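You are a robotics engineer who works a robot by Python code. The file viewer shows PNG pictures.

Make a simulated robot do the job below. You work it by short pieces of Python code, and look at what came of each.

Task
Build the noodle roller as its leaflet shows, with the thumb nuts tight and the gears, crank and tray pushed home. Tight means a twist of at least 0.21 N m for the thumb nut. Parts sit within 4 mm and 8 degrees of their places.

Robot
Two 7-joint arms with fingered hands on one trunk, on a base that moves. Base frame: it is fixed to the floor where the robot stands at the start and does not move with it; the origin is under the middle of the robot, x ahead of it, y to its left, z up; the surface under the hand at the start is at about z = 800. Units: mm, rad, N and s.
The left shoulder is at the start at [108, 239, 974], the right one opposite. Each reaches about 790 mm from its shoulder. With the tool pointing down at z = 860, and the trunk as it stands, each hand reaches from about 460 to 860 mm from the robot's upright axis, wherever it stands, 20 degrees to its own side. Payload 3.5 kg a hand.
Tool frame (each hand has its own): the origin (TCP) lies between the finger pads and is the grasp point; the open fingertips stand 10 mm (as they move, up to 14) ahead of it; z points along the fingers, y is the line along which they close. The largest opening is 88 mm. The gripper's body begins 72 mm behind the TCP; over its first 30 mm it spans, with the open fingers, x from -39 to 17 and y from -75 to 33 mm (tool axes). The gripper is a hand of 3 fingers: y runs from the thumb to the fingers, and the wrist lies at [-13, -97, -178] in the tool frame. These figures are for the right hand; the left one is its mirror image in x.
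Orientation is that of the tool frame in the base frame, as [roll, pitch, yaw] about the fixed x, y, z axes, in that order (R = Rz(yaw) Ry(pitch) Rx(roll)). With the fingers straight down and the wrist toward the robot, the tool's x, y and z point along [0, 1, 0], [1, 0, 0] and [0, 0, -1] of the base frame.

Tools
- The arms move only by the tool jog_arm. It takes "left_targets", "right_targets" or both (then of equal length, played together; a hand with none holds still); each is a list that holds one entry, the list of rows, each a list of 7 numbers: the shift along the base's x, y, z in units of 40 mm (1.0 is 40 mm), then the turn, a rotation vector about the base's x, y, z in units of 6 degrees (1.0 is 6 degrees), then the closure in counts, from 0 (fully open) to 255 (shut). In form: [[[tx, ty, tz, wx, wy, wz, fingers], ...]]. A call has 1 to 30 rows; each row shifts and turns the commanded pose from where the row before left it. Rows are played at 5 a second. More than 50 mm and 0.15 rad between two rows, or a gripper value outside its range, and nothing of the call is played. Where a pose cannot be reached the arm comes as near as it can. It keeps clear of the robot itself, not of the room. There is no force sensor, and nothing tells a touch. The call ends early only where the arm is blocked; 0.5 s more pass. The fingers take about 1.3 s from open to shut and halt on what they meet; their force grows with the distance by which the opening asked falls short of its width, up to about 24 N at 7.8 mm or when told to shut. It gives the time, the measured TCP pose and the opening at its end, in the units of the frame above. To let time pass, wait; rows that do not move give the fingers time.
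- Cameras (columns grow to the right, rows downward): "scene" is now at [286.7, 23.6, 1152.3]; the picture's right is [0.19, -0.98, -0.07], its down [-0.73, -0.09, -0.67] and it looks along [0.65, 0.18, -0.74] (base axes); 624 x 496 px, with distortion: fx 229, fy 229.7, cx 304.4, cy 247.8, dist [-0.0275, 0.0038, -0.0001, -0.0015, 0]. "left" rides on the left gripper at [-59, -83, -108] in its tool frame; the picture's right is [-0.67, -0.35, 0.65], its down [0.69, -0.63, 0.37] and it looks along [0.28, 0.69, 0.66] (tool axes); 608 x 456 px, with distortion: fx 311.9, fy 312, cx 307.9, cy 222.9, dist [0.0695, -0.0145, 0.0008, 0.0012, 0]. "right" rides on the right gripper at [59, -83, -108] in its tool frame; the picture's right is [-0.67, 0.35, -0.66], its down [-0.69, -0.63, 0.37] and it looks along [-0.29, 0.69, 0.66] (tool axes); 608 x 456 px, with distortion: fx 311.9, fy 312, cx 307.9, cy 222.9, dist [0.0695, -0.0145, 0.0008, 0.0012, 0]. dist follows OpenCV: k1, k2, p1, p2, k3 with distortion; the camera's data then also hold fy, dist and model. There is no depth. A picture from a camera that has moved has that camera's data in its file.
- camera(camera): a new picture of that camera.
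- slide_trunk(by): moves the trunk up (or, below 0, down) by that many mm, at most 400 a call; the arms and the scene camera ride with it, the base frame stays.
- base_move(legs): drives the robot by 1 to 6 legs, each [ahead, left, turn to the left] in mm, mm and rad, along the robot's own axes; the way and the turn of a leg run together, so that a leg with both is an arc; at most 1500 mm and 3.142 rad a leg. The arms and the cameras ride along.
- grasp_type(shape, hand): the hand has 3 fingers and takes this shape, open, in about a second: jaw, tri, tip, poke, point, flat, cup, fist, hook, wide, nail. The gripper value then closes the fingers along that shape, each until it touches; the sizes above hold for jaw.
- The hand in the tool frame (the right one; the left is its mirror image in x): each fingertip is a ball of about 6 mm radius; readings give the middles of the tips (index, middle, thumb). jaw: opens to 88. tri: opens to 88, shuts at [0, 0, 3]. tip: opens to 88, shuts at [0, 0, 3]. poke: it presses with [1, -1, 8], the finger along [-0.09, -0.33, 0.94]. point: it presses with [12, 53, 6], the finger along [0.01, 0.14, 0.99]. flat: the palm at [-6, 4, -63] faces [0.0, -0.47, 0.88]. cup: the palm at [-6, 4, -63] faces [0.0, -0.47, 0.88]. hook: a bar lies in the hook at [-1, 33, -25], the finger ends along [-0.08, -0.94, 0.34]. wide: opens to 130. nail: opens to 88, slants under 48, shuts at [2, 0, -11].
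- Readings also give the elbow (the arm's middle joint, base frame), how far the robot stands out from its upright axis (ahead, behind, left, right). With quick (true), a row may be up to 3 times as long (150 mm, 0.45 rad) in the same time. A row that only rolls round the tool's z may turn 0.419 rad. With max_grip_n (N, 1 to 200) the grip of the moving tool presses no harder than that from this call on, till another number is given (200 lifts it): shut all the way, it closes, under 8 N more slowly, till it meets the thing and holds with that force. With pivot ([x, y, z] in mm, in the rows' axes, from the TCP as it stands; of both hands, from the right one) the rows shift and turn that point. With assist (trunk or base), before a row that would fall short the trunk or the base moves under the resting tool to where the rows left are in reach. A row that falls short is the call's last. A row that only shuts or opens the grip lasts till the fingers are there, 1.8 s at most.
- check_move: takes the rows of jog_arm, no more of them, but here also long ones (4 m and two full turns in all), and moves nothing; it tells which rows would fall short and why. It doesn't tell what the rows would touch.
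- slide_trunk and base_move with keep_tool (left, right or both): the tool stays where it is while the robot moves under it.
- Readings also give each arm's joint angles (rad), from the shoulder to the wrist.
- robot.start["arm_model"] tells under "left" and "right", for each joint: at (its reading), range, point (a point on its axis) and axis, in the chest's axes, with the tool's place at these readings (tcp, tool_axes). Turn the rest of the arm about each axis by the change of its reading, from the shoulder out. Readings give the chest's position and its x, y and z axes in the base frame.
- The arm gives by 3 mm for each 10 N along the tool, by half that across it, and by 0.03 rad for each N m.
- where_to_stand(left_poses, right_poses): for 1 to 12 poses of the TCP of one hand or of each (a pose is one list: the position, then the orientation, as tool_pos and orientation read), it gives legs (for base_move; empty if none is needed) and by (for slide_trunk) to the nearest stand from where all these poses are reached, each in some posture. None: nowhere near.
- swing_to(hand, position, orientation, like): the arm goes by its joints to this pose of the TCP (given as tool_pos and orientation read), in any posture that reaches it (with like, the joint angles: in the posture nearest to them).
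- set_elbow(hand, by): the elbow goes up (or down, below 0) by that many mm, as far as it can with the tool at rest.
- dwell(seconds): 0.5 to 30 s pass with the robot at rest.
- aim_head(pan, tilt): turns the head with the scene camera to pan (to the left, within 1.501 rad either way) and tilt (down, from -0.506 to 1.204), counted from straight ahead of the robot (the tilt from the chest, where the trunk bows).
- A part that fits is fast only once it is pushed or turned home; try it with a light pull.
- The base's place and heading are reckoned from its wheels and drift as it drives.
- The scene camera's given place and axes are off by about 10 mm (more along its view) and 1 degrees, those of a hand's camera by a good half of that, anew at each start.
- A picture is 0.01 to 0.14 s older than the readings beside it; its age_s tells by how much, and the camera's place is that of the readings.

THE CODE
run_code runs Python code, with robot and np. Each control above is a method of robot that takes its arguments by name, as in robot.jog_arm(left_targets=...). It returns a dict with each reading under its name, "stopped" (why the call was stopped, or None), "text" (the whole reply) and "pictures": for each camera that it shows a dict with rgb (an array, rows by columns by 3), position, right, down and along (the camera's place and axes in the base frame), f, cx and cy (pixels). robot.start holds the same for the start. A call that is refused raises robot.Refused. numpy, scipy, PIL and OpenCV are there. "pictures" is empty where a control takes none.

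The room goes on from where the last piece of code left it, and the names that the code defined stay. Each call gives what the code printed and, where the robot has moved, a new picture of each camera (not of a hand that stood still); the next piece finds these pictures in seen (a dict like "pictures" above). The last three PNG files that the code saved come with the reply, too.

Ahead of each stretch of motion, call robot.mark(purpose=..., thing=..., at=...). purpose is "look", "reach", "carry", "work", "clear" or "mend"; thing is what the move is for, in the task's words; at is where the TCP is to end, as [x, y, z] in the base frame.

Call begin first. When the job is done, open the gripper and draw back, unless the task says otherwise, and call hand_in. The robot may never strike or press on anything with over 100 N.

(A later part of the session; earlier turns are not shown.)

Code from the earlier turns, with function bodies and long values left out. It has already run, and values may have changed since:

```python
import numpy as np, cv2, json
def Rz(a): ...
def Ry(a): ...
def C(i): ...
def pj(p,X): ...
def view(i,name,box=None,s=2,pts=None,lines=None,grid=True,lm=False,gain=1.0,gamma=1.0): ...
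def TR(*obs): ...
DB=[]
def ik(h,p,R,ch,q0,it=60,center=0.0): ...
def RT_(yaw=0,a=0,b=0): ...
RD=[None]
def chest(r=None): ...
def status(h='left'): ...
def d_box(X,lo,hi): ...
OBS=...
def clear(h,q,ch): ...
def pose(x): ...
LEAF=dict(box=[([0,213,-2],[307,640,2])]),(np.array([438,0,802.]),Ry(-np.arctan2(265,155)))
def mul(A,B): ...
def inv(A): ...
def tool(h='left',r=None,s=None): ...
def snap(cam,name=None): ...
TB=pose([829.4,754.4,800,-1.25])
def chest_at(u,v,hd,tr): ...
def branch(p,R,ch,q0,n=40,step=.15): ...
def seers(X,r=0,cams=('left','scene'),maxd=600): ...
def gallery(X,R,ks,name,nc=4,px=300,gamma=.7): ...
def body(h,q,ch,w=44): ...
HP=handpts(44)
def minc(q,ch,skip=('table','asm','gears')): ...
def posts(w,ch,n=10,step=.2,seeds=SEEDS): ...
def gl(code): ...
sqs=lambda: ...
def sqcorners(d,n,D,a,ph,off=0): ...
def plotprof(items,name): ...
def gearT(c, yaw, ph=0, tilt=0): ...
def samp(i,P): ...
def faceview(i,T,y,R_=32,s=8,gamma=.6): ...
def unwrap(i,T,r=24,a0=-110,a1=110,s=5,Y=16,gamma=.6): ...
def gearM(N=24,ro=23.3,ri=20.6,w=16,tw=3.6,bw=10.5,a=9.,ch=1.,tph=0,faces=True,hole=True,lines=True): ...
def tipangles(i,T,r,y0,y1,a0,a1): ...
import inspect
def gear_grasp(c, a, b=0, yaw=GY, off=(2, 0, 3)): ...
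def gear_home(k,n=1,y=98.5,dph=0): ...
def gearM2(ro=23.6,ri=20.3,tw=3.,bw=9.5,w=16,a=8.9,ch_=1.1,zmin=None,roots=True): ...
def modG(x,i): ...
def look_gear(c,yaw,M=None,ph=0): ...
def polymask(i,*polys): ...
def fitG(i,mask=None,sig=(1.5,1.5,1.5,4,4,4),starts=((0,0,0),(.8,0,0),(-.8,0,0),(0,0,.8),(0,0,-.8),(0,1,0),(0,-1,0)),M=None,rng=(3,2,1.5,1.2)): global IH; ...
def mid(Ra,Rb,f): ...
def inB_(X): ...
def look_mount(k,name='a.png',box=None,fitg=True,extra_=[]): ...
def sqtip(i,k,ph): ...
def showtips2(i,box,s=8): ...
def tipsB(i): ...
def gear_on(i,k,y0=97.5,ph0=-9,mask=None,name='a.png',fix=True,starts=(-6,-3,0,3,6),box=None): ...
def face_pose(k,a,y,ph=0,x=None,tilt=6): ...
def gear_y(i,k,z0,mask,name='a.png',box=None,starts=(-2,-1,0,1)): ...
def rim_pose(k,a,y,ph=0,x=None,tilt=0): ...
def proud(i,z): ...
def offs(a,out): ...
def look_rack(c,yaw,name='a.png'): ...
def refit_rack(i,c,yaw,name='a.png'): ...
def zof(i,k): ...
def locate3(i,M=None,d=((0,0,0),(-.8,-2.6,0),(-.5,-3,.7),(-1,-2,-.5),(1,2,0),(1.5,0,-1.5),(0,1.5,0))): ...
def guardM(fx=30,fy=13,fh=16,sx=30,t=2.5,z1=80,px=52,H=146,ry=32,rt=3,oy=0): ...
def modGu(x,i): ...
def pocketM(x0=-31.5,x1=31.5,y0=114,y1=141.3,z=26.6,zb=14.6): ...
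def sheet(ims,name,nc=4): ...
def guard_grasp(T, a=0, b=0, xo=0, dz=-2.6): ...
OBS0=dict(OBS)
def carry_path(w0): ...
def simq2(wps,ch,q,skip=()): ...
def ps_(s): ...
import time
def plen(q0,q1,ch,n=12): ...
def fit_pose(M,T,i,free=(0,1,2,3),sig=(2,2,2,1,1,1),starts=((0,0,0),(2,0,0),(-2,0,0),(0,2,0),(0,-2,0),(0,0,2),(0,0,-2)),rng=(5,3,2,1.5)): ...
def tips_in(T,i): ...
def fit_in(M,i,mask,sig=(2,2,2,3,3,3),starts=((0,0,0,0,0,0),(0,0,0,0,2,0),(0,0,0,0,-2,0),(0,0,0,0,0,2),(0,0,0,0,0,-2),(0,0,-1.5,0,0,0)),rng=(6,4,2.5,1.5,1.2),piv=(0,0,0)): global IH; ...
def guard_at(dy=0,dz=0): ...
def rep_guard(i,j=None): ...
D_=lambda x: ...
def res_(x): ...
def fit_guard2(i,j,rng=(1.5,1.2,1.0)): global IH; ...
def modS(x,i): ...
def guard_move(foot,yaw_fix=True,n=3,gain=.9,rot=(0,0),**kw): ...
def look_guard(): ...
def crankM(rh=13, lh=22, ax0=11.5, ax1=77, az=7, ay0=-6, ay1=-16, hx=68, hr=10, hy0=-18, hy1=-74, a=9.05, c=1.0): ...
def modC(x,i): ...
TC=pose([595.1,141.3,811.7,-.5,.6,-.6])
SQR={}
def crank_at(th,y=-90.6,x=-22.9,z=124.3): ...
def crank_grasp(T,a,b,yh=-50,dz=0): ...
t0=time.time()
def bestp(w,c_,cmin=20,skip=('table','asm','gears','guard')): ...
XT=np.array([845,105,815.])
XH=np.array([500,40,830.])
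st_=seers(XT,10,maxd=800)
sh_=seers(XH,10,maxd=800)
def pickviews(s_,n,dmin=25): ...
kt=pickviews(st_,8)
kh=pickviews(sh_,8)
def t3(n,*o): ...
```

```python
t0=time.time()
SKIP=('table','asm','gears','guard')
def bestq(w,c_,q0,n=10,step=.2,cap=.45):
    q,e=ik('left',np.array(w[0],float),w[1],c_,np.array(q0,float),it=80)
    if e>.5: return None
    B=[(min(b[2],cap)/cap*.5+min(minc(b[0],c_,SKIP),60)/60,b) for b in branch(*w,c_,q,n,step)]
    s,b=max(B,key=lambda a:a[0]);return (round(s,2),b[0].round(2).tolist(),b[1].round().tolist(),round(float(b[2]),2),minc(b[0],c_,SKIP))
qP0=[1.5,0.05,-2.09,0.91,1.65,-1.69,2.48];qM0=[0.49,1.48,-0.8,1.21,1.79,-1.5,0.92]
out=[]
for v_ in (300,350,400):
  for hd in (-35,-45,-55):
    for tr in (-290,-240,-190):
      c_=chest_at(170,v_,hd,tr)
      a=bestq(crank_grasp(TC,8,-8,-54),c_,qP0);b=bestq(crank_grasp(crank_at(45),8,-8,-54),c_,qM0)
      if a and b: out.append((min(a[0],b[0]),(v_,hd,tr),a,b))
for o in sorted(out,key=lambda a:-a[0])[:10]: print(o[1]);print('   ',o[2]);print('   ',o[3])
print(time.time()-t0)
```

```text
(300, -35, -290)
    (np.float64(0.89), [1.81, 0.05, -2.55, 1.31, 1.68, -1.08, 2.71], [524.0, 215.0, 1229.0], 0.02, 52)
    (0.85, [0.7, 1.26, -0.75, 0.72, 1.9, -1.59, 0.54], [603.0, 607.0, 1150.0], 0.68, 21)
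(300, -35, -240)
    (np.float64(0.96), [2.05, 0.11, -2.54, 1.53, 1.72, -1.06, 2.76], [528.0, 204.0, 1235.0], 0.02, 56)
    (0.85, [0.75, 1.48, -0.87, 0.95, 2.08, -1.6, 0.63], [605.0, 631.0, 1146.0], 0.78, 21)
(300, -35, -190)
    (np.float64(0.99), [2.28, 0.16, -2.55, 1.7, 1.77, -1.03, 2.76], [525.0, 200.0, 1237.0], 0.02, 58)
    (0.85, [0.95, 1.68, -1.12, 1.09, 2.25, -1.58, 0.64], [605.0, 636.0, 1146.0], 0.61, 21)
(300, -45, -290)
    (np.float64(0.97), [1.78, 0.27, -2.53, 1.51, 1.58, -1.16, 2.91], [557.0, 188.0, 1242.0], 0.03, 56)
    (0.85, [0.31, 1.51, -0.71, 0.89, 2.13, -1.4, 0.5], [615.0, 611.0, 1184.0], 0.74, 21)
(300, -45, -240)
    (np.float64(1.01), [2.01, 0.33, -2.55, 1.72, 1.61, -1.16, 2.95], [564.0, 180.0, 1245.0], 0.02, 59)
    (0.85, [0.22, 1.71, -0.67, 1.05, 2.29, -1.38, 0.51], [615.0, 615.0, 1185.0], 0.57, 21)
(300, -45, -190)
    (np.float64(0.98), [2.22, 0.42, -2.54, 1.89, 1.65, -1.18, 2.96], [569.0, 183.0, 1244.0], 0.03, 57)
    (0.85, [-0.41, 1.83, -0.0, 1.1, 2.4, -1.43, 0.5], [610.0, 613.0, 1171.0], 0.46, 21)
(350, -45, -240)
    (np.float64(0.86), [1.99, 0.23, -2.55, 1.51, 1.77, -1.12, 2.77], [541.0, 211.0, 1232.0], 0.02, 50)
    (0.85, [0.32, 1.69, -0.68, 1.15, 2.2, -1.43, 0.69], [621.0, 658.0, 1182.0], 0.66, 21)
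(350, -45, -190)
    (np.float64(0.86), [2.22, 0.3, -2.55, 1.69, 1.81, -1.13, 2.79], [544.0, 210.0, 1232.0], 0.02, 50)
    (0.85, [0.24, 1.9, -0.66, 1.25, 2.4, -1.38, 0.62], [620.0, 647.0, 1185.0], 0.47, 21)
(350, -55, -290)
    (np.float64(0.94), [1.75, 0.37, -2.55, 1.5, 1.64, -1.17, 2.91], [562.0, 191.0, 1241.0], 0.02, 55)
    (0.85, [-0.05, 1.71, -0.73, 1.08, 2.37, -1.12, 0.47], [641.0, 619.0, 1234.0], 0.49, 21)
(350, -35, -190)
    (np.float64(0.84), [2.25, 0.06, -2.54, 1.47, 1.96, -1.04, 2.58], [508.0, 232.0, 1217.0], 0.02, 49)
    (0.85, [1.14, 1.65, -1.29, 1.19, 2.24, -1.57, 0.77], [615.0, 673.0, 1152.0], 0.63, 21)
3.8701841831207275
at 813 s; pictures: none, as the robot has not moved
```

```python
def bestq(w,c_,q0s,n=10,step=.2,cap=.4,ccap=55):
    B=[]
    for q0 in q0s:
        q,e=ik('left',np.array(w[0],float),w[1],c_,np.array(q0,float),it=80)
        if e>.5: continue
        B+=[(min(min(b[2],cap)/cap,min(minc(b[0],c_,SKIP),ccap)/ccap),b) for b in branch(*w,c_,q,n,step)]
    if not B: return None
    s,b=max(B,key=lambda a:a[0]);return (round(float(s),2),b[0].round(2).tolist(),b[1].round().tolist(),round(float(b[2]),2),minc(b[0],c_,SKIP))
t0=time.time();out=[]
for v_ in (150,250,330,400):
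  for hd in (-30,-45,-57):
    for tr in (-290,-200):
      c_=chest_at(170,v_,hd,tr)
      a=bestq(crank_grasp(TC,15,-8,-54),c_,[qP0,[1.0,.8,-1.2,1.3,1.2,-1.5,1.5]]);b=bestq(crank_grasp(crank_at(42),15,-8,-54),c_,[qM0])
      print((v_,hd,tr),a,'|',b and (b[0],b[3],b[4]))
print(time.time()-t0)
```

```text
(150, -30, -290) (0.42, [1.53, 0.54, -2.13, 1.72, 1.33, -1.68, 2.83], [615.0, 224.0, 1195.0], 0.17, 25) | None
(150, -30, -200) (0.16, [1.83, 0.72, -2.08, 2.05, 1.52, -1.85, 2.94], [648.0, 232.0, 1175.0], 0.06, 17) | (0.51, 0.2, 29)
(150, -45, -290) (0.07, [1.18, 0.94, -1.82, 1.96, 1.28, -2.03, 2.97], [664.0, 245.0, 1152.0], 0.03, 8) | None
(150, -45, -200) None | (0.46, 0.19, 26)
(150, -57, -290) (-0.09, [0.6, 1.16, -1.25, 2.11, 1.22, -2.31, 2.98], [671.0, 278.0, 1100.0], 0.02, -5) | None
(150, -57, -200) None | None
(250, -30, -290) (0.63, [1.7, 0.16, -2.31, 1.33, 1.61, -1.38, 2.64], [554.0, 220.0, 1209.0], 0.25, 43) | (0.55, 0.59, 30)
(250, -30, -200) (0.65, [2.06, 0.33, -2.26, 1.69, 1.72, -1.47, 2.74], [583.0, 218.0, 1207.0], 0.26, 36) | (0.55, 0.71, 30)
(250, -45, -290) (0.29, [1.47, 0.61, -2.05, 1.63, 1.47, -1.76, 2.88], [632.0, 228.0, 1185.0], 0.12, 20) | (0.55, 0.81, 30)
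(250, -45, -200) (0.12, [2.14, 0.5, -2.51, 1.96, 1.67, -1.33, 2.96], [592.0, 151.0, 1241.0], 0.05, 76) | (0.55, 0.4, 30)
(250, -57, -290) (-0.09, [0.97, 0.95, -1.49, 1.84, 1.39, -2.23, 2.98], [670.0, 271.0, 1113.0], 0.02, -5) | (0.55, 0.25, 30)
(250, -57, -200) None | (0.55, 0.22, 30)
(330, -30, -290) (0.62, [1.61, -0.07, -2.3, 0.84, 1.79, -1.39, 2.34], [506.0, 266.0, 1166.0], 0.27, 34) | (0.55, 0.78, 30)
(330, -30, -200) (0.55, [2.07, 0.09, -2.3, 1.31, 1.93, -1.4, 2.5], [539.0, 250.0, 1185.0], 0.26, 30) | (0.55, 0.77, 30)
(330, -45, -290) (0.64, [1.64, 0.28, -2.31, 1.27, 1.72, -1.43, 2.66], [565.0, 226.0, 1204.0], 0.26, 35) | (0.55, 0.92, 30)
(330, -45, -200) (0.57, [2.02, 0.45, -2.31, 1.65, 1.83, -1.5, 2.77], [593.0, 218.0, 1205.0], 0.23, 34) | (0.55, 0.62, 30)
(330, -57, -290) (0.36, [1.67, 0.5, -2.42, 1.52, 1.69, -1.38, 2.86], [588.0, 180.0, 1229.0], 0.14, 59) | (0.55, 0.53, 30)
(330, -57, -200) (0.18, [2.05, 0.67, -2.46, 1.87, 1.77, -1.45, 2.93], [608.0, 176.0, 1227.0], 0.07, 59) | (0.55, 0.26, 30)
(400, -30, -290) None | (0.55, 0.82, 30)
(400, -30, -200) (0.41, [1.99, -0.15, -2.4, 0.82, 2.18, -1.42, 2.22], [493.0, 287.0, 1135.0], 0.17, 27) | (0.55, 0.78, 30)
(400, -45, -290) (0.47, [1.56, 0.07, -2.31, 0.79, 1.89, -1.43, 2.37], [518.0, 271.0, 1162.0], 0.26, 26) | (0.55, 1.0, 30)
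(400, -45, -200) (0.45, [2.01, 0.25, -2.36, 1.3, 2.01, -1.43, 2.54], [551.0, 251.0, 1184.0], 0.2, 25) | (0.55, 0.75, 30)
(400, -57, -290) (0.56, [1.6, 0.38, -2.32, 1.18, 1.81, -1.44, 2.64], [563.0, 234.0, 1198.0], 0.25, 31) | (0.55, 0.73, 30)
(400, -57, -200) (0.53, [1.98, 0.57, -2.35, 1.58, 1.89, -1.51, 2.76], [593.0, 224.0, 1201.0], 0.22, 29) | (0.55, 0.29, 30)
3.397566795349121
at 813 s; pictures: none, as the robot has not moved
```

```python
import inspect
status()
print(list(OBS.keys()))
print(len(DB))
```

```text
left tcp [ 815.99  866.62 1003.87] ang [ 88.86 -19.8    1.5 ] w 36.5 q [0.682, 1.115, -0.305, 1.323, 1.232, -2.199, 2.822] elb [ 481.  897. 1126.] rob [104.97 527.9  -23.95] tr [-289.0, 165.0] t 813.2  
['leaf', 'wall', 'sill', 'table', 'guard', 'rib', 'asm', 'gears']
375
at 813 s; pictures: none, as the robot has not moved
```

```python
i=snap('scene');print(i)
view(i,'a.png',s=2,grid=False)
print(type(LEAF), LEAF.shape if hasattr(LEAF,'shape') else LEAF)
print(seers(TC[0]) if True else 0)
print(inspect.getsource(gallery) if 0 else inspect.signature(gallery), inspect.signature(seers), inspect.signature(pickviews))
```

```text
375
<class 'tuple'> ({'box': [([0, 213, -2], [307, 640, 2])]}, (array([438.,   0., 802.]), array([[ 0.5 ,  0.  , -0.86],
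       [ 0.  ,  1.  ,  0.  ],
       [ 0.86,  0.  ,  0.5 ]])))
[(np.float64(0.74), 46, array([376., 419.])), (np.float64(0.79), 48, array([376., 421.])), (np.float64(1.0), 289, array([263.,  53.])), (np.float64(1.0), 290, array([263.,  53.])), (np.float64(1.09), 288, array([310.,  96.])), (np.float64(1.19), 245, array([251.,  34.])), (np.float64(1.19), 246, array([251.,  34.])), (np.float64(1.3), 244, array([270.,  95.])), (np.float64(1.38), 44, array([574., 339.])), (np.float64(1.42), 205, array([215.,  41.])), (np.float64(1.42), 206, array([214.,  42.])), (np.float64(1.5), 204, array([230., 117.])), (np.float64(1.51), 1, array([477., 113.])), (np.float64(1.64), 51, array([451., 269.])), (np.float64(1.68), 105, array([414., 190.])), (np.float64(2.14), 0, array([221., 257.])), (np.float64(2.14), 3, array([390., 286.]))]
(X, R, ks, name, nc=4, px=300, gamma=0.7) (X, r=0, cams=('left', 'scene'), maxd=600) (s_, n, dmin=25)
at 813 s; pictures: a.png
```

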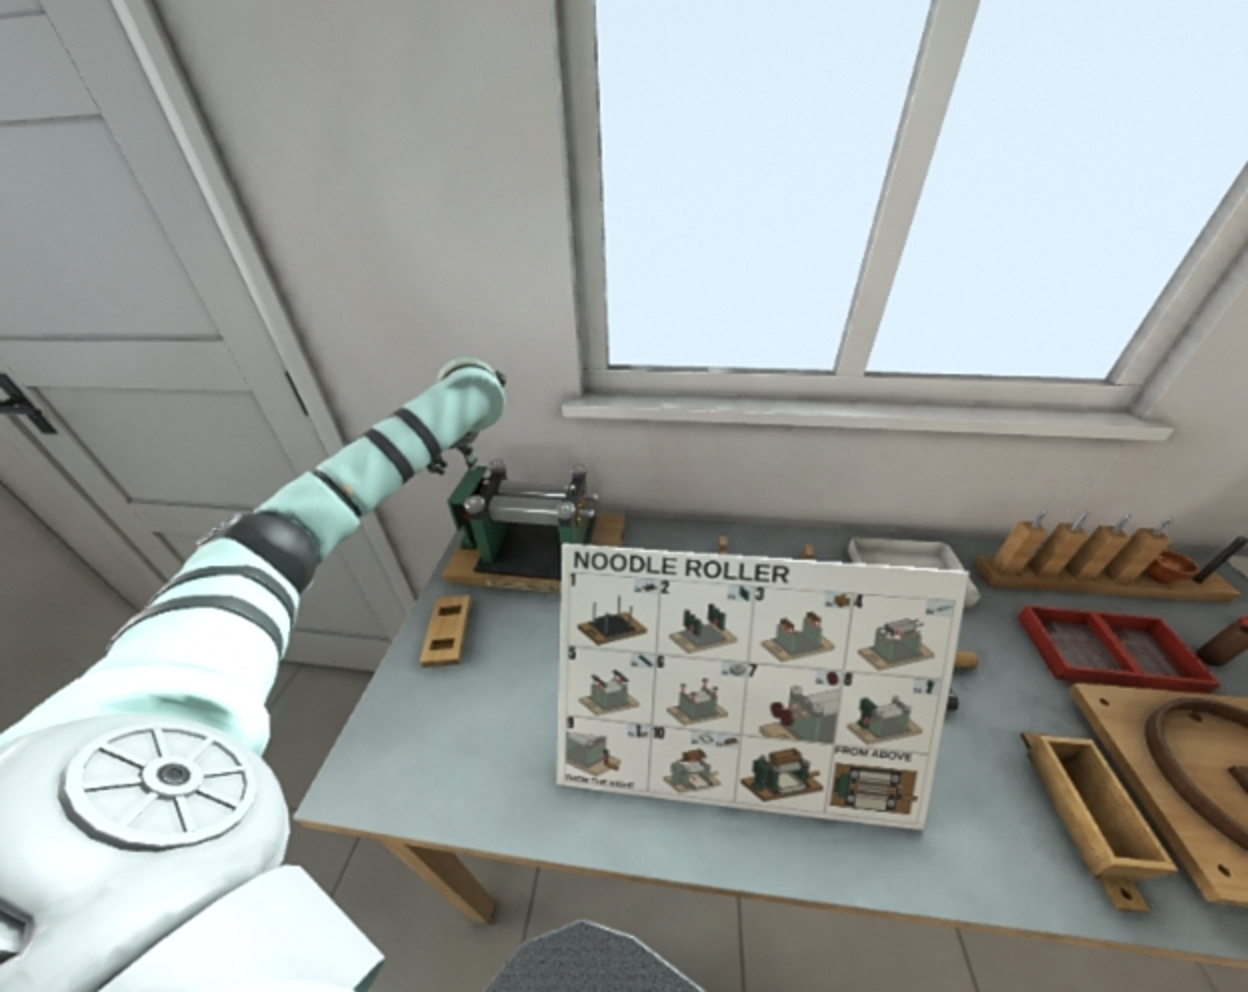

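```python
Xl=LEAF[1][0]+LEAF[1][1]@np.array([60,450,0]);print(seers(Xl)[:12])
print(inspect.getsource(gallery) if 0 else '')
gallery(TC[0]+[35,-25,0],70,[46,48,44,105],'a.png',nc=2,px=600)
gallery(Xl,200,[s[1] for s in seers(Xl)[:4]],'b.png',nc=2,px=800)
```

```text
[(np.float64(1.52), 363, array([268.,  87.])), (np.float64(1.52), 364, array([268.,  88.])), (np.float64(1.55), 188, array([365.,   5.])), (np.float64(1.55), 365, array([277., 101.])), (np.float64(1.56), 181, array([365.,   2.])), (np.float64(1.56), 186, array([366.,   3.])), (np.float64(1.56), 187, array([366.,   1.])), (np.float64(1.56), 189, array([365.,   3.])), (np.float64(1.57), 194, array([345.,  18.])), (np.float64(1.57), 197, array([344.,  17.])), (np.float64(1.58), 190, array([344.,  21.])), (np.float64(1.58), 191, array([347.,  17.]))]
at 813 s; pictures: a.png, b.png
```

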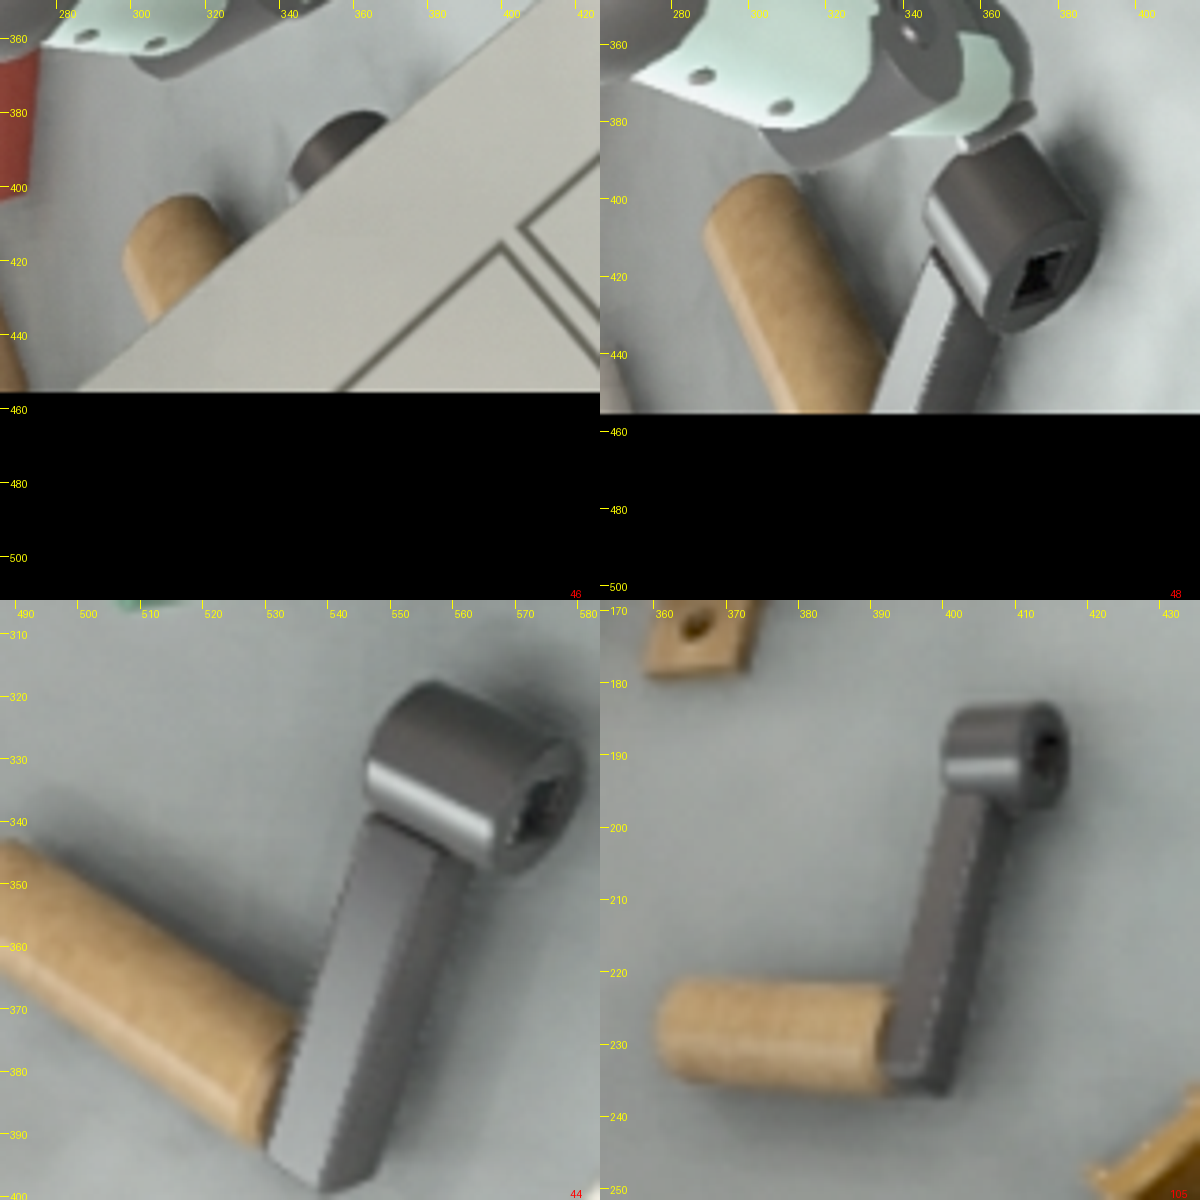

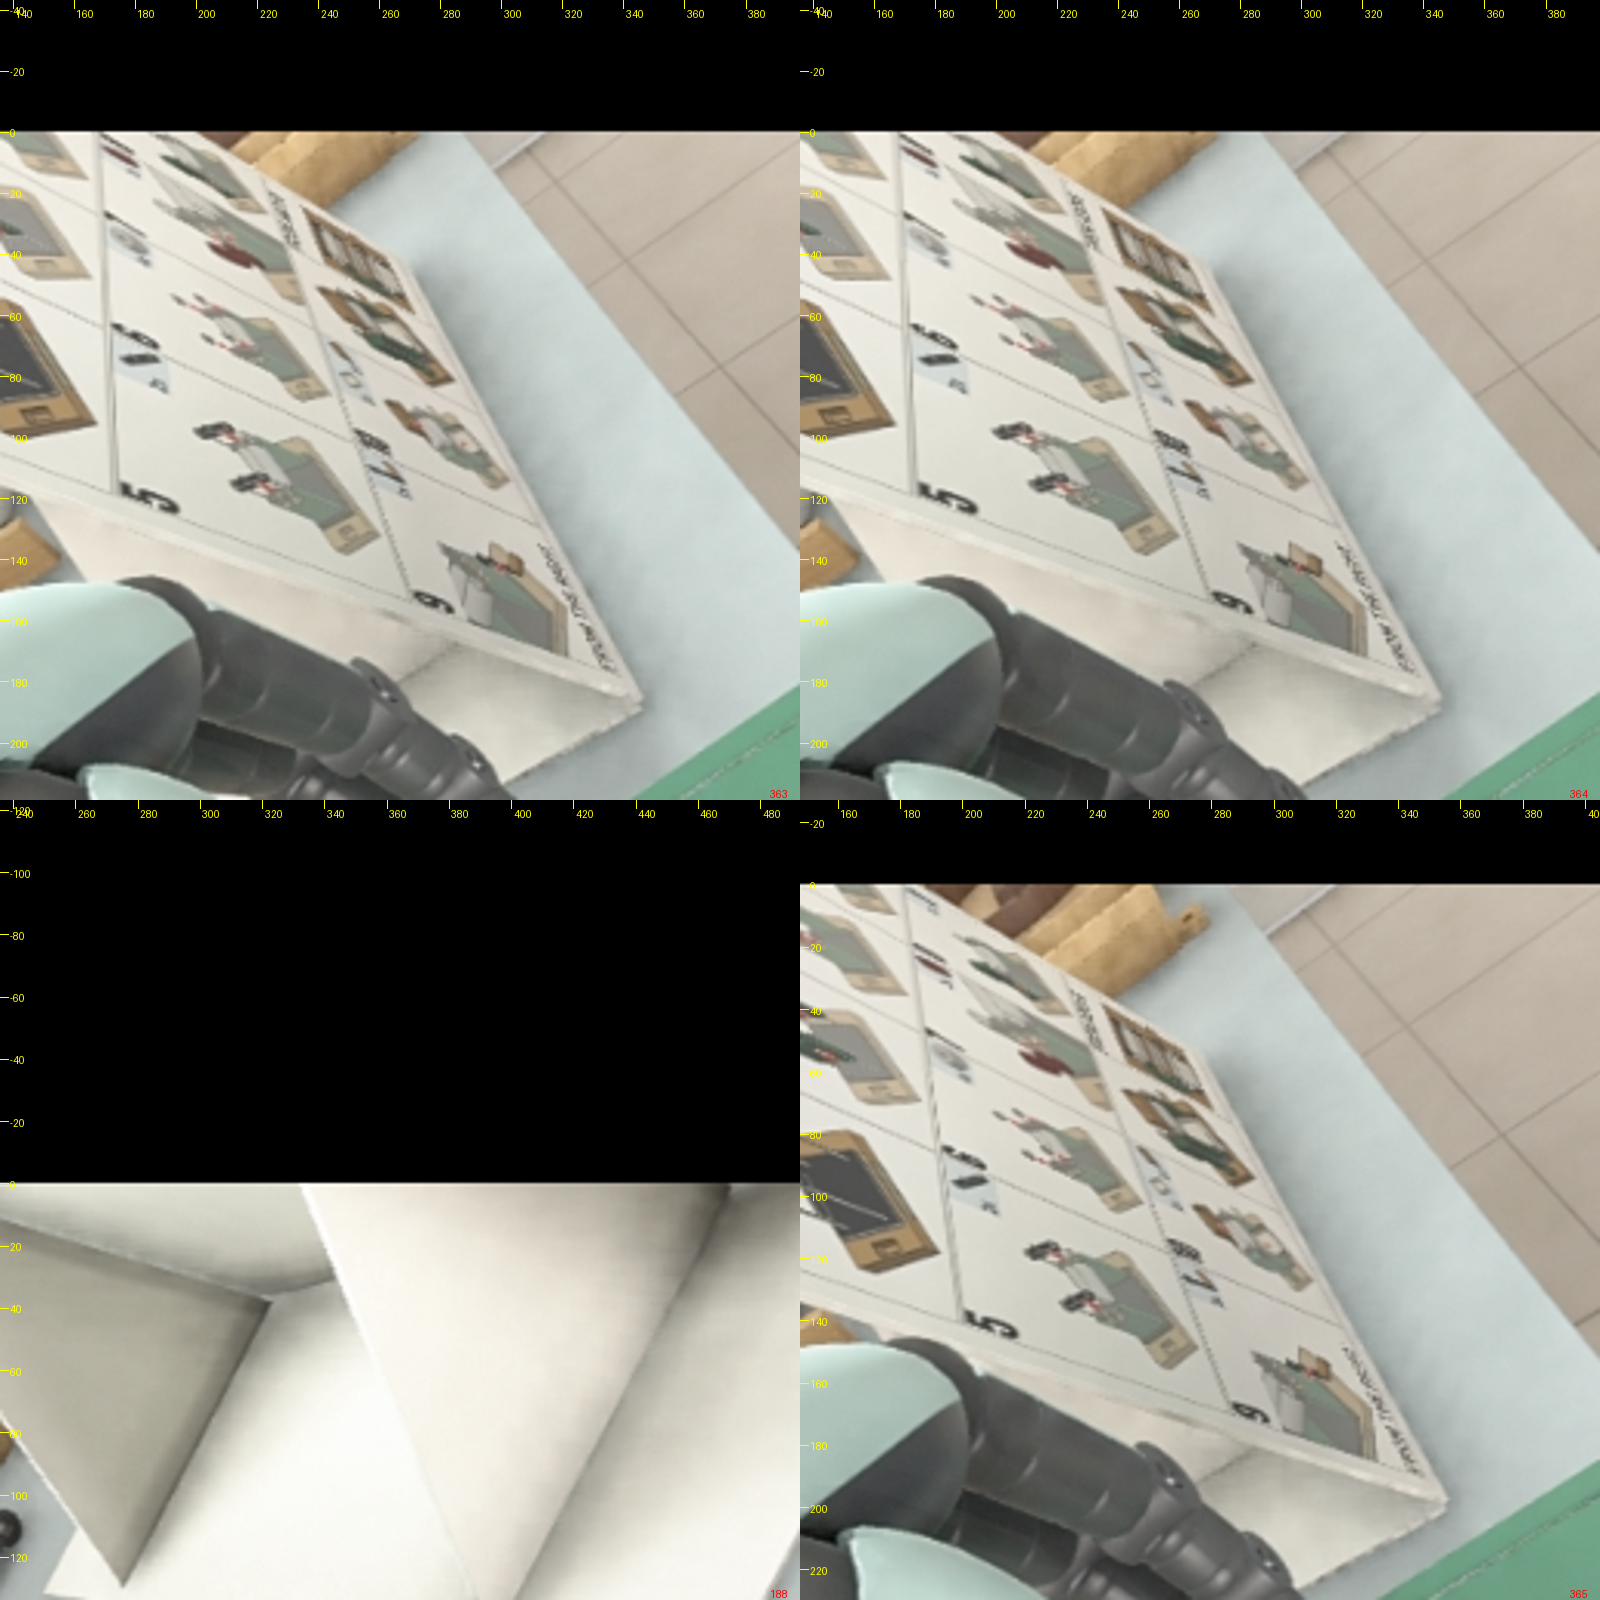

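```python
def rect_leaf(i,s0=-5,s1=110,v0=640,v1=210,sc=4):
    ss=np.arange(s1,s0,-1/sc);vv=np.arange(v0,v1,-1/sc);S_,V_=np.meshgrid(ss,vv,indexing='ij')
    X=LEAF[1][0]+np.stack([S_,V_,0*S_],-1)@LEAF[1][1].T
    U=pj(C(i),X.reshape(-1,3)).reshape(*S_.shape,2).astype(np.float32)
    return cv2.remap(DB[i]['rgb'],U[...,0],U[...,1],cv2.INTER_CUBIC)
print(DB[375].keys())
res=[]
n_=LEAF[1][1][:,2]
for k in range(len(DB)):
    try:
        p=C(k)
    except Exception as e: continue
    for vv in (580,470,370,270):
        X=LEAF[1][0]+LEAF[1][1]@np.array([45,vv,0]);U=pj(p,np.array([X,X+LEAF[1][1][:,0]*10,X+LEAF[1][1][:,1]*10]))
        H_,W_=DB[k]['rgb'].shape[:2]
        if (U[:,0]>20).all() and (U[:,0]<W_-20).all() and (U[:,1]>20).all() and (U[:,1]<H_-20).all():
            A_=np.array([U[1]-U[0],U[2]-U[0]]);d=np.linalg.det(A_);sv=np.linalg.svd(A_)[1]
            res.append((vv,round(sv[1],1),round(d),k))
for vv in (580,470,370,270): print(sorted([r for r in res if r[0]==vv],key=lambda r:-r[1])[:8])
```

```text
dict_keys(['rgb', 'cam', 'stand', 'Rn', 'tn', 'f', 'fy', 'cx', 'cy', 'dist', 'd', 'name', 'rd', 'id', 'g'])
[(580, np.float64(22.7), -773, 92), (580, np.float64(21.8), -692, 80), (580, np.float64(19.1), -408, 82), (580, np.float64(17.6), -364, 94), (580, np.float64(5.6), -53, 78), (580, np.float64(5.4), -43, 9), (580, np.float64(5.4), -43, 95), (580, np.float64(5.2), -34, 83)]
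[(470, np.float64(8.3), -80, 1), (470, np.float64(5.4), -38, 86), (470, np.float64(5.4), -40, 96), (470, np.float64(5.4), -40, 102), (470, np.float64(5.3), -37, 20), (470, np.float64(5.3), -37, 22), (470, np.float64(5.3), -37, 24), (470, np.float64(5.3), -36, 26)]
[(370, np.float64(8.9), -90, 1), (370, np.float64(5.7), -46, 96), (370, np.float64(5.7), -46, 102), (370, np.float64(5.6), -43, 86), (370, np.float64(5.5), -41, 20), (370, np.float64(5.5), -41, 22), (370, np.float64(5.5), -41, 24), (370, np.float64(5.5), -41, 26)]
[(270, np.float64(9.5), -106, 1), (270, np.float64(6.0), -54, 96), (270, np.float64(6.0), -54, 102), (270, np.float64(5.9), -50, 86), (270, np.float64(5.7), -47, 20), (270, np.float64(5.7), -47, 22), (270, np.float64(5.7), -47, 24), (270, np.float64(5.7), -47, 26)]
at 813 s; pictures: none, as the robot has not moved
```

```python
from PIL import Image
a=np.vstack([rect_leaf(k,sc=4) for k in (92,80,1)]);Image.fromarray(a).save('a.png')
ks=[96,102,86,20,22,24,26,375];
# align & average the scene pictures
ref=rect_leaf(96,sc=4).astype(np.float32);acc=[]
for k in ks:
    b=rect_leaf(k,sc=4).astype(np.float32)
    try:
        Wm=np.eye(3,dtype=np.float32)
        sh=cv2.phaseCorrelate(ref.mean(2),b.mean(2))[0];Wm[0,2],Wm[1,2]=sh
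        _,Wm=cv2.findTransformECC(ref.mean(2),b.mean(2),Wm,cv2.MOTION_HOMOGRAPHY,(3,100,1e-6),None,5)
        acc.append(cv2.warpPerspective(b,Wm,(b.shape[1],b.shape[0]),flags=cv2.INTER_CUBIC|cv2.WARP_INVERSE_MAP))
    except Exception as e: print(k,e)
m_=np.mean(acc,0);m_=m_+1.5*(m_-cv2.GaussianBlur(m_,(0,0),6));Image.fromarray(np.clip(m_,0,255).astype(np.uint8)).save('b.png')
```

```text
at 813 s; pictures: a.png, b.png
```

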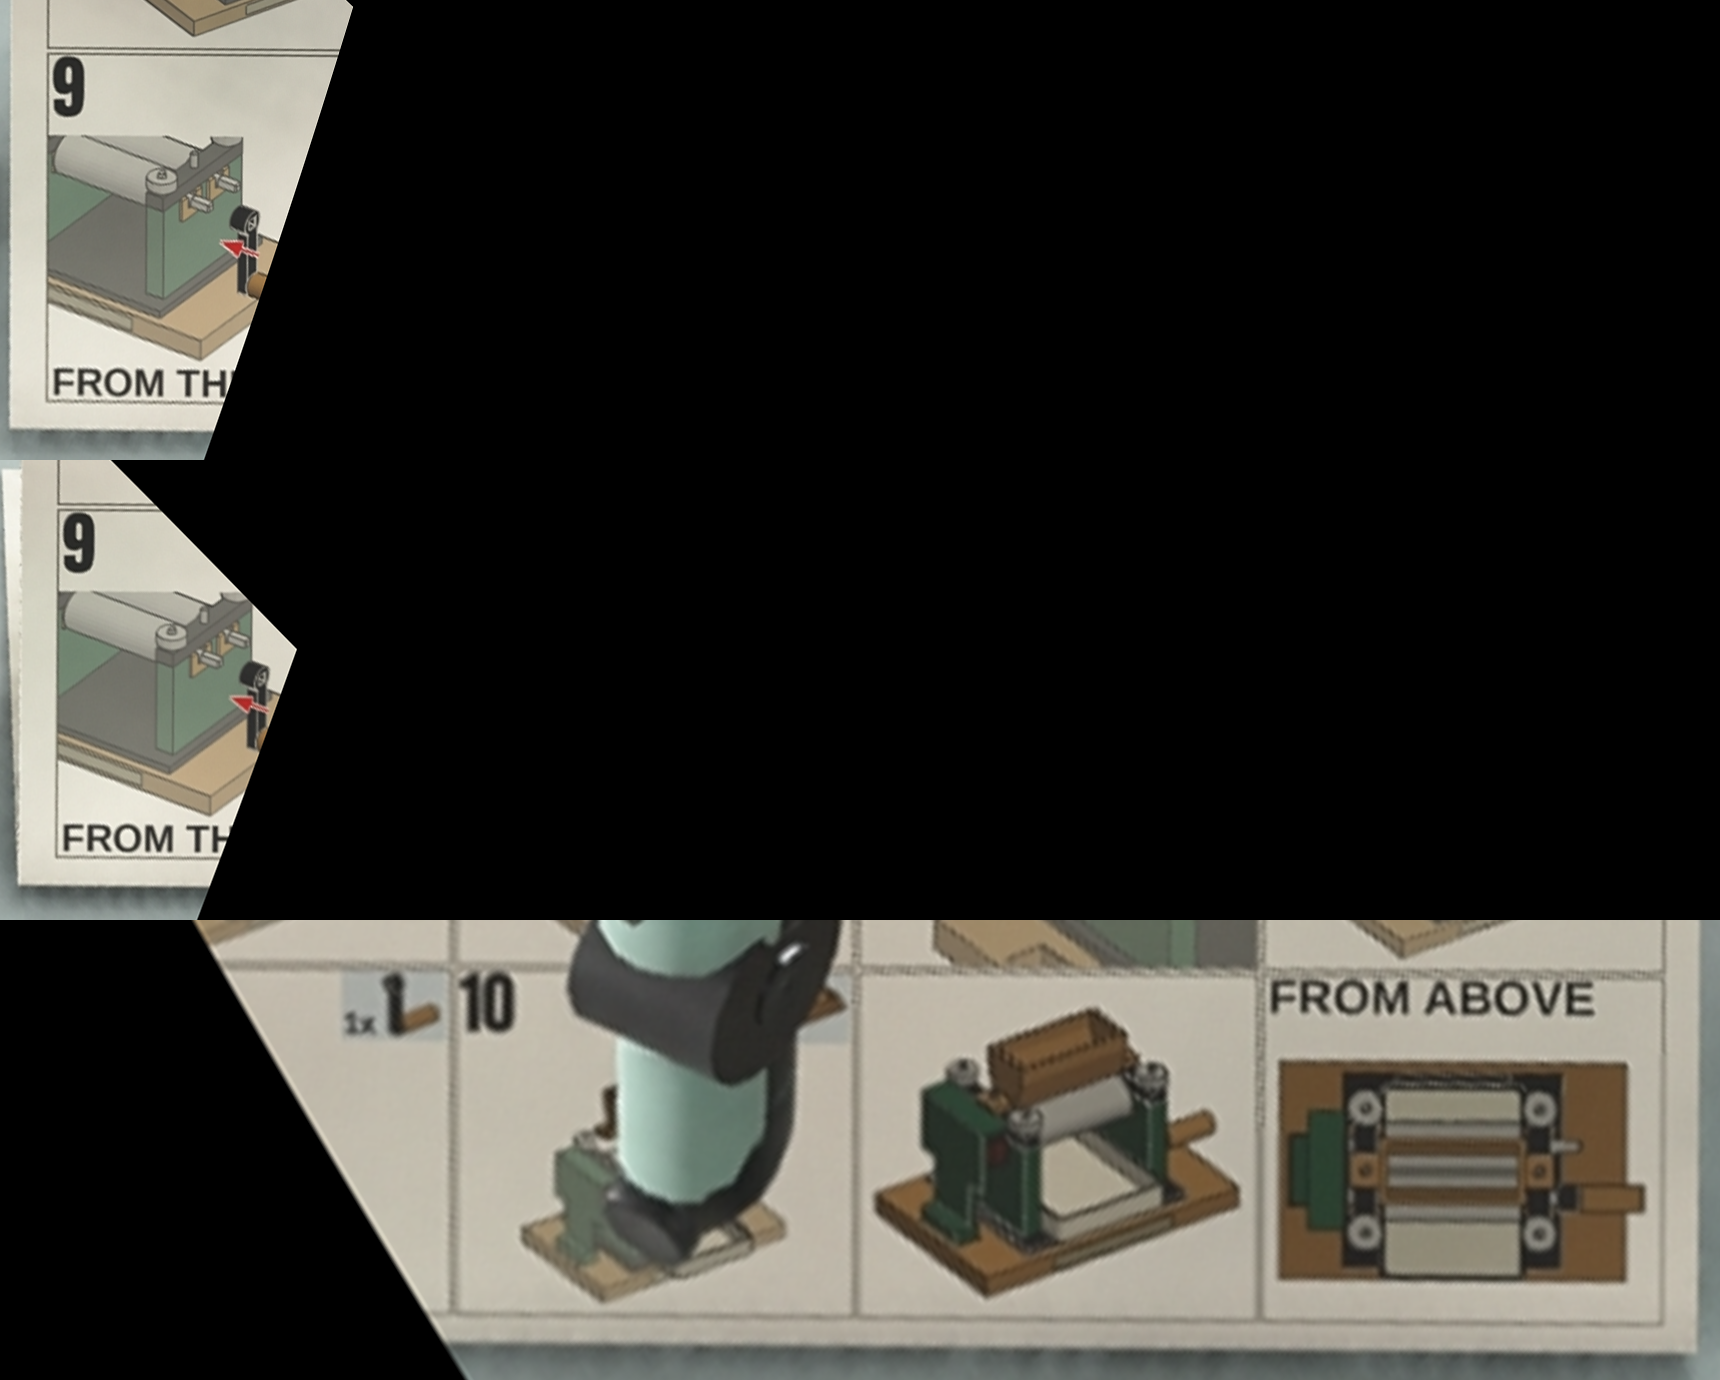

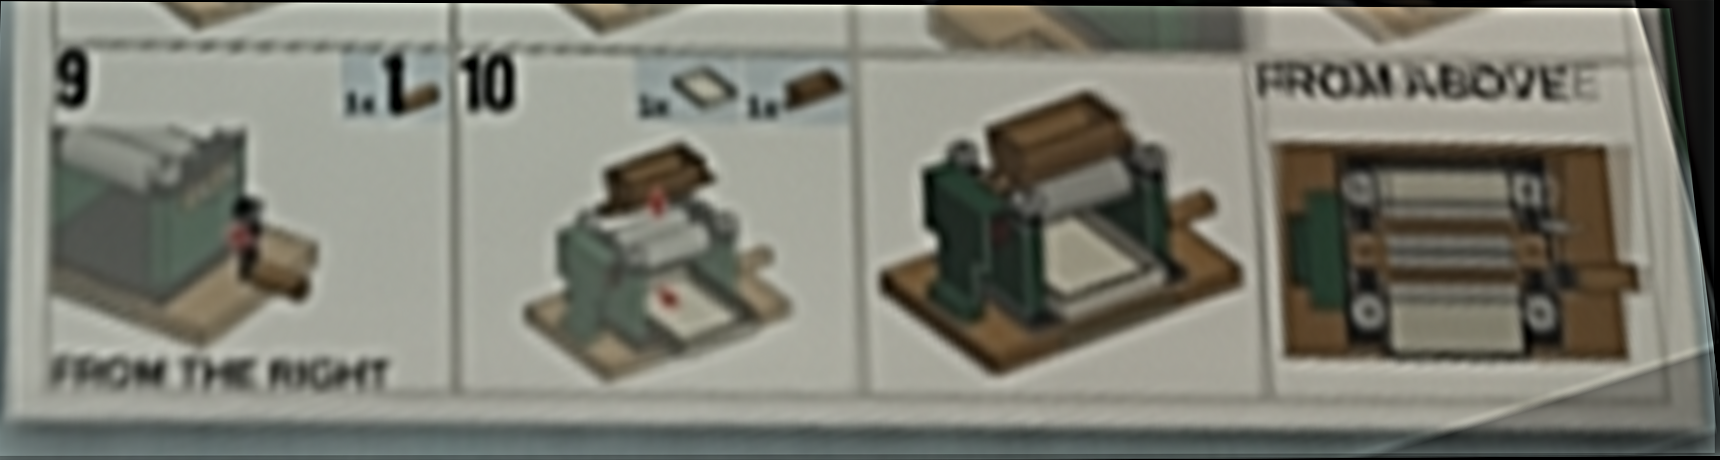

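```python
print(type(HP), getattr(HP,'shape',None), SQR if 'SQR' in globals() else None, SKIP)
q0=np.array(RD[0]['left_joint angles']);ch=chest()
def sq_pose(b,a=15,y=-104.5,back=0,x=-22.9,z=124.3,dz=0):
    R=Ry(np.radians(b))@RT_(0,a,0);return mul(TB,(np.array([x,y,z+dz])-R@[1.5,0,3+back],R))
W1=[(np.array([810,790,1030.]),mid(tool()[1],sq_pose(-11)[1],.4)),(np.array([795,680,1020.]),sq_pose(-11)[1]),sq_pose(-11,back=45)]
s=simq2(W1,ch,q0);print(ps_(s))
s2=simq2([sq_pose(-11)],ch,s['q']);print(ps_(s2))
s3=simq2([sq_pose(b) for b in(-20,-30,-40,-50,-56)],ch,s2['q']);print(ps_(s3))
s4=simq2([sq_pose(-56,back=40)],ch,s3['q']);print(ps_(s4))
# where the hub shows in the hand camera for different grasps
def incam(Xt):
    d=np.array(Xt)-[-59,-83,-108];r_=np.array([-.67,-.35,.65]);d_=np.array([.69,-.63,.37]);a_=np.array([.28,.69,.66]);return (np.array([307.9,222.9])+312*np.array([d@r_,d@d_])/(d@a_)).round(),np.linalg.norm(d).round()
I4=(np.zeros(3),np.eye(3))
for a in(0,10,15,20,25):
  for b in(-20,-10,0,10):
    for yh in(-54,-42):
        H=inv(crank_grasp(I4,a,b,yh));print(a,b,yh,incam(H[0]),incam(H[0]+H[1]@[0,-18,0]),incam(H[0]+H[1]@[0,25,0]),end=' | ')
    print()
```

```text
<class 'numpy.ndarray'> (38, 4) {'F': array([-22.66, 124.48, -11.03, 110.11,  89.  ,   8.4 ]), 'R': array([ 21.46, 124.46, -11.25, 110.24,  89.  ,   8.38])} ('table', 'asm', 'gears', 'guard')
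err 0.1 mar 0.2 j7 tv 1.4 {'leaf': 22, 'asm': 8} q [0.84, 0.98, -0.73, 1.61, 0.89, -1.7, 1.53] elb [503.0, 842.0, 1115.0]
err 0.0 mar 0.92 j4 tv 0.1 {'leaf': 9, 'asm': 4} q [0.8, 0.96, -0.77, 1.52, 0.78, -1.55, 1.51] elb [497.0, 842.0, 1102.0]
err 0.0 mar 0.8 j7 tv 1.1 {'leaf': -14, 'rib': 24, 'asm': 4} q [0.58, 0.85, -0.9, 1.52, -0.29, -1.56, 2.2] elb [457.0, 847.0, 1040.0]
err 0.0 mar 0.81 j7 tv 0.2 {'leaf': -34, 'rib': 11, 'asm': 6} q [0.53, 0.87, -0.86, 1.7, -0.24, -1.68, 2.14] elb [447.0, 859.0, 1037.0]
0 -20 -54 (array([228., 520.]), np.float64(146.0)) (array([262., 496.]), np.float64(132.0)) (array([186., 550.]), np.float64(166.0)) | 0 -20 -42 (array([251., 504.]), np.float64(137.0)) (array([287., 478.]), np.float64(124.0)) (array([206., 536.]), np.float64(156.0)) | 
0 -10 -54 (array([256., 523.]), np.float64(153.0)) (array([290., 500.]), np.float64(140.0)) (array([215., 551.]), np.float64(172.0)) | 0 -10 -42 (array([278., 508.]), np.float64(144.0)) (array([314., 484.]), np.float64(132.0)) (array([234., 538.]), np.float64(163.0)) | 
0 0 -54 (array([281., 518.]), np.float64(160.0)) (array([313., 496.]), np.float64(148.0)) (array([240., 545.]), np.float64(179.0)) | 0 0 -42 (array([302., 504.]), np.float64(152.0)) (array([337., 481.]), np.float64(140.0)) (array([259., 532.]), np.float64(170.0)) | 
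0 10 -54 (array([300., 507.]), np.float64(169.0)) (array([332., 487.]), np.float64(157.0)) (array([261., 533.]), np.float64(187.0)) | 0 10 -42 (array([321., 494.]), np.float64(161.0)) (array([354., 472.]), np.float64(150.0)) (array([280., 521.]), np.float64(178.0)) | 
10 -20 -54 (array([245., 516.]), np.float64(154.0)) (array([271., 496.]), np.float64(139.0)) (array([215., 541.]), np.float64(176.0)) | 10 -20 -42 (array([262., 503.]), np.float64(144.0)) (array([290., 481.]), np.float64(129.0)) (array([229., 530.]), np.float64(166.0)) | 
10 -10 -54 (array([274., 517.]), np.float64(160.0)) (array([300., 498.]), np.float64(145.0)) (array([243., 540.]), np.float64(181.0)) | 10 -10 -42 (array([291., 504.]), np.float64(150.0)) (array([319., 483.]), np.float64(136.0)) (array([257., 530.]), np.float64(171.0)) | 
10 0 -54 (array([299., 511.]), np.float64(166.0)) (array([325., 492.]), np.float64(152.0)) (array([267., 534.]), np.float64(187.0)) | 10 0 -42 (array([316., 499.]), np.float64(157.0)) (array([344., 478.]), np.float64(144.0)) (array([282., 523.]), np.float64(177.0)) | 
10 10 -54 (array([320., 499.]), np.float64(174.0)) (array([345., 481.]), np.float64(160.0)) (array([288., 521.]), np.float64(193.0)) | 10 10 -42 (array([336., 487.]), np.float64(165.0)) (array([364., 468.]), np.float64(152.0)) (array([303., 511.]), np.float64(184.0)) | 
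15 -20 -54 (array([255., 514.]), np.float64(158.0)) (array([276., 496.]), np.float64(142.0)) (array([230., 536.]), np.float64(181.0)) | 15 -20 -42 (array([268., 502.]), np.float64(148.0)) (array([292., 482.]), np.float64(132.0)) (array([241., 526.]), np.float64(170.0)) | 
15 -10 -54 (array([283., 514.]), np.float64(163.0)) (array([305., 496.]), np.float64(148.0)) (array([256., 535.]), np.float64(185.0)) | 15 -10 -42 (array([298., 502.]), np.float64(153.0)) (array([322., 483.]), np.float64(138.0)) (array([269., 525.]), np.float64(174.0)) | 
15 0 -54 (array([308., 507.]), np.float64(169.0)) (array([331., 490.]), np.float64(154.0)) (array([281., 528.]), np.float64(190.0)) | 15 0 -42 (array([323., 496.]), np.float64(159.0)) (array([348., 477.]), np.float64(145.0)) (array([293., 518.]), np.float64(180.0)) | 
15 10 -54 (array([329., 495.]), np.float64(176.0)) (array([352., 478.]), np.float64(162.0)) (array([302., 515.]), np.float64(196.0)) | 15 10 -42 (array([344., 484.]), np.float64(166.0)) (array([369., 465.]), np.float64(153.0)) (array([314., 506.]), np.float64(186.0)) | 
20 -20 -54 (array([264., 511.]), np.float64(162.0)) (array([281., 495.]), np.float64(146.0)) (array([244., 531.]), np.float64(185.0)) | 20 -20 -42 (array([275., 501.]), np.float64(151.0)) (array([295., 482.]), np.float64(135.0)) (array([253., 522.]), np.float64(174.0)) | 
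20 -10 -54 (array([292., 510.]), np.float64(166.0)) (array([311., 494.]), np.float64(150.0)) (array([270., 529.]), np.float64(189.0)) | 20 -10 -42 (array([305., 500.]), np.float64(156.0)) (array([326., 482.]), np.float64(140.0)) (array([280., 521.]), np.float64(178.0)) | 
20 0 -54 (array([318., 503.]), np.float64(171.0)) (array([338., 487.]), np.float64(156.0)) (array([294., 522.]), np.float64(194.0)) | 20 0 -42 (array([331., 493.]), np.float64(161.0)) (array([353., 475.]), np.float64(146.0)) (array([305., 513.]), np.float64(183.0)) | 
20 10 -54 (array([339., 490.]), np.float64(178.0)) (array([359., 474.]), np.float64(163.0)) (array([315., 509.]), np.float64(199.0)) | 20 10 -42 (array([352., 480.]), np.float64(168.0)) (array([375., 463.]), np.float64(153.0)) (array([326., 501.]), np.float64(189.0)) | 
25 -20 -54 (array([274., 508.]), np.float64(165.0)) (array([287., 494.]), np.float64(149.0)) (array([258., 525.]), np.float64(189.0)) | 25 -20 -42 (array([283., 499.]), np.float64(154.0)) (array([298., 482.]), np.float64(138.0)) (array([265., 518.]), np.float64(178.0)) | 
25 -10 -54 (array([302., 507.]), np.float64(169.0)) (array([317., 492.]), np.float64(153.0)) (array([284., 523.]), np.float64(192.0)) | 25 -10 -42 (array([312., 497.]), np.float64(158.0)) (array([329., 481.]), np.float64(142.0)) (array([292., 516.]), np.float64(181.0)) | 
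25 0 -54 (array([327., 499.]), np.float64(174.0)) (array([344., 484.]), np.float64(158.0)) (array([307., 516.]), np.float64(196.0)) | 25 0 -42 (array([338., 489.]), np.float64(163.0)) (array([357., 473.]), np.float64(147.0)) (array([316., 508.]), np.float64(185.0)) | 
25 10 -54 (array([349., 486.]), np.float64(179.0)) (array([367., 471.]), np.float64(164.0)) (array([328., 503.]), np.float64(201.0)) | 25 10 -42 (array([360., 476.]), np.float64(169.0)) (array([380., 460.]), np.float64(154.0)) (array([337., 495.]), np.float64(190.0)) |
at 813 s; pictures: none, as the robot has not moved
```

```python
print(HP.round())
import dis
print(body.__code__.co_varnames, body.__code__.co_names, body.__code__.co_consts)
def long_grasp(T,a,b=0,yw=-7,yt=-10.5,dz=0.5,zt=0):
    # thumb ball on the hub's side away from the arm, fingers on the far end
    R=Rz(np.radians(yw))@Ry(np.radians(b))@RT_(0,a,0)
    return mul(T,(np.array([-18,yt,dz])-R@[0,-51,zt],R))
for a in (15,25,35):
    H=inv(long_grasp(I4,a));print(a,'hub in',incam(H[0]),'hub out',incam(H[0]+H[1]@[0,-18,0]),'sq',incam(H[0]+H[1]@[0,15,0]),'thumb',incam([0,-51,0]),[(inv(H)[0]+inv(H)[1]@np.array(t)).round(1) for t in([-5,51,0],[9,51,0],[0,-51,0])])
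```

```text
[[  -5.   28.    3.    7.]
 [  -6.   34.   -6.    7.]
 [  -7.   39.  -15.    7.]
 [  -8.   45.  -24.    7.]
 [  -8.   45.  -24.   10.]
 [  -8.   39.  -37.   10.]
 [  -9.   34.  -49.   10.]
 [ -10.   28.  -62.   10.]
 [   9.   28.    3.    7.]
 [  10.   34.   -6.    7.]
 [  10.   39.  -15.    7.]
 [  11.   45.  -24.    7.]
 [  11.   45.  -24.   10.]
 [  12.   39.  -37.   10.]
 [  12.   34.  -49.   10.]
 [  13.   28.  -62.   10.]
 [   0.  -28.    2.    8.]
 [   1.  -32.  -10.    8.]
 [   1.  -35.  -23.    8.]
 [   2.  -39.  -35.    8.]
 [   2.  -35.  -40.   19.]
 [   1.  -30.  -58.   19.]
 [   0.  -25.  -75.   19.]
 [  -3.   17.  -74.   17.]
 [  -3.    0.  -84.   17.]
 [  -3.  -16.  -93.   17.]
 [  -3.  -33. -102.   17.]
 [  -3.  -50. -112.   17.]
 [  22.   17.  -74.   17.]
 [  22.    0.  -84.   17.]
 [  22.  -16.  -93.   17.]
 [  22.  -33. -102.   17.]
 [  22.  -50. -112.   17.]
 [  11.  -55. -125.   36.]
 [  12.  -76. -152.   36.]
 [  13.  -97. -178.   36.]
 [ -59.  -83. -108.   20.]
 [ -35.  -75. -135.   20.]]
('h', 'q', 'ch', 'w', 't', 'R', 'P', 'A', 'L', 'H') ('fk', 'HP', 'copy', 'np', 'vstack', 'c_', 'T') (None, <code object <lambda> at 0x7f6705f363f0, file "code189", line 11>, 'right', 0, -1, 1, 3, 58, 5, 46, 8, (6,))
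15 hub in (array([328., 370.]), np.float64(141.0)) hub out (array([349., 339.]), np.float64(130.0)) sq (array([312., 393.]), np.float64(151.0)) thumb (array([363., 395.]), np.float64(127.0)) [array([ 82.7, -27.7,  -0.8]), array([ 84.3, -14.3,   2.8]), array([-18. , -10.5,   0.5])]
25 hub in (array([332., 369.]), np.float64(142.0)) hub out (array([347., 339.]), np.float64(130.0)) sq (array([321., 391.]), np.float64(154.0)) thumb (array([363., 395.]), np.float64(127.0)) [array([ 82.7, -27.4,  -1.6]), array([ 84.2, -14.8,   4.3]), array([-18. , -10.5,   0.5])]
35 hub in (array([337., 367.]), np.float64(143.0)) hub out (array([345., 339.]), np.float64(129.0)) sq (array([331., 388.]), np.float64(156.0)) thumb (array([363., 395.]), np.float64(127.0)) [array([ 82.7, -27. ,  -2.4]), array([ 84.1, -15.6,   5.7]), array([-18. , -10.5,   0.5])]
at 813 s; pictures: none, as the robot has not moved
```

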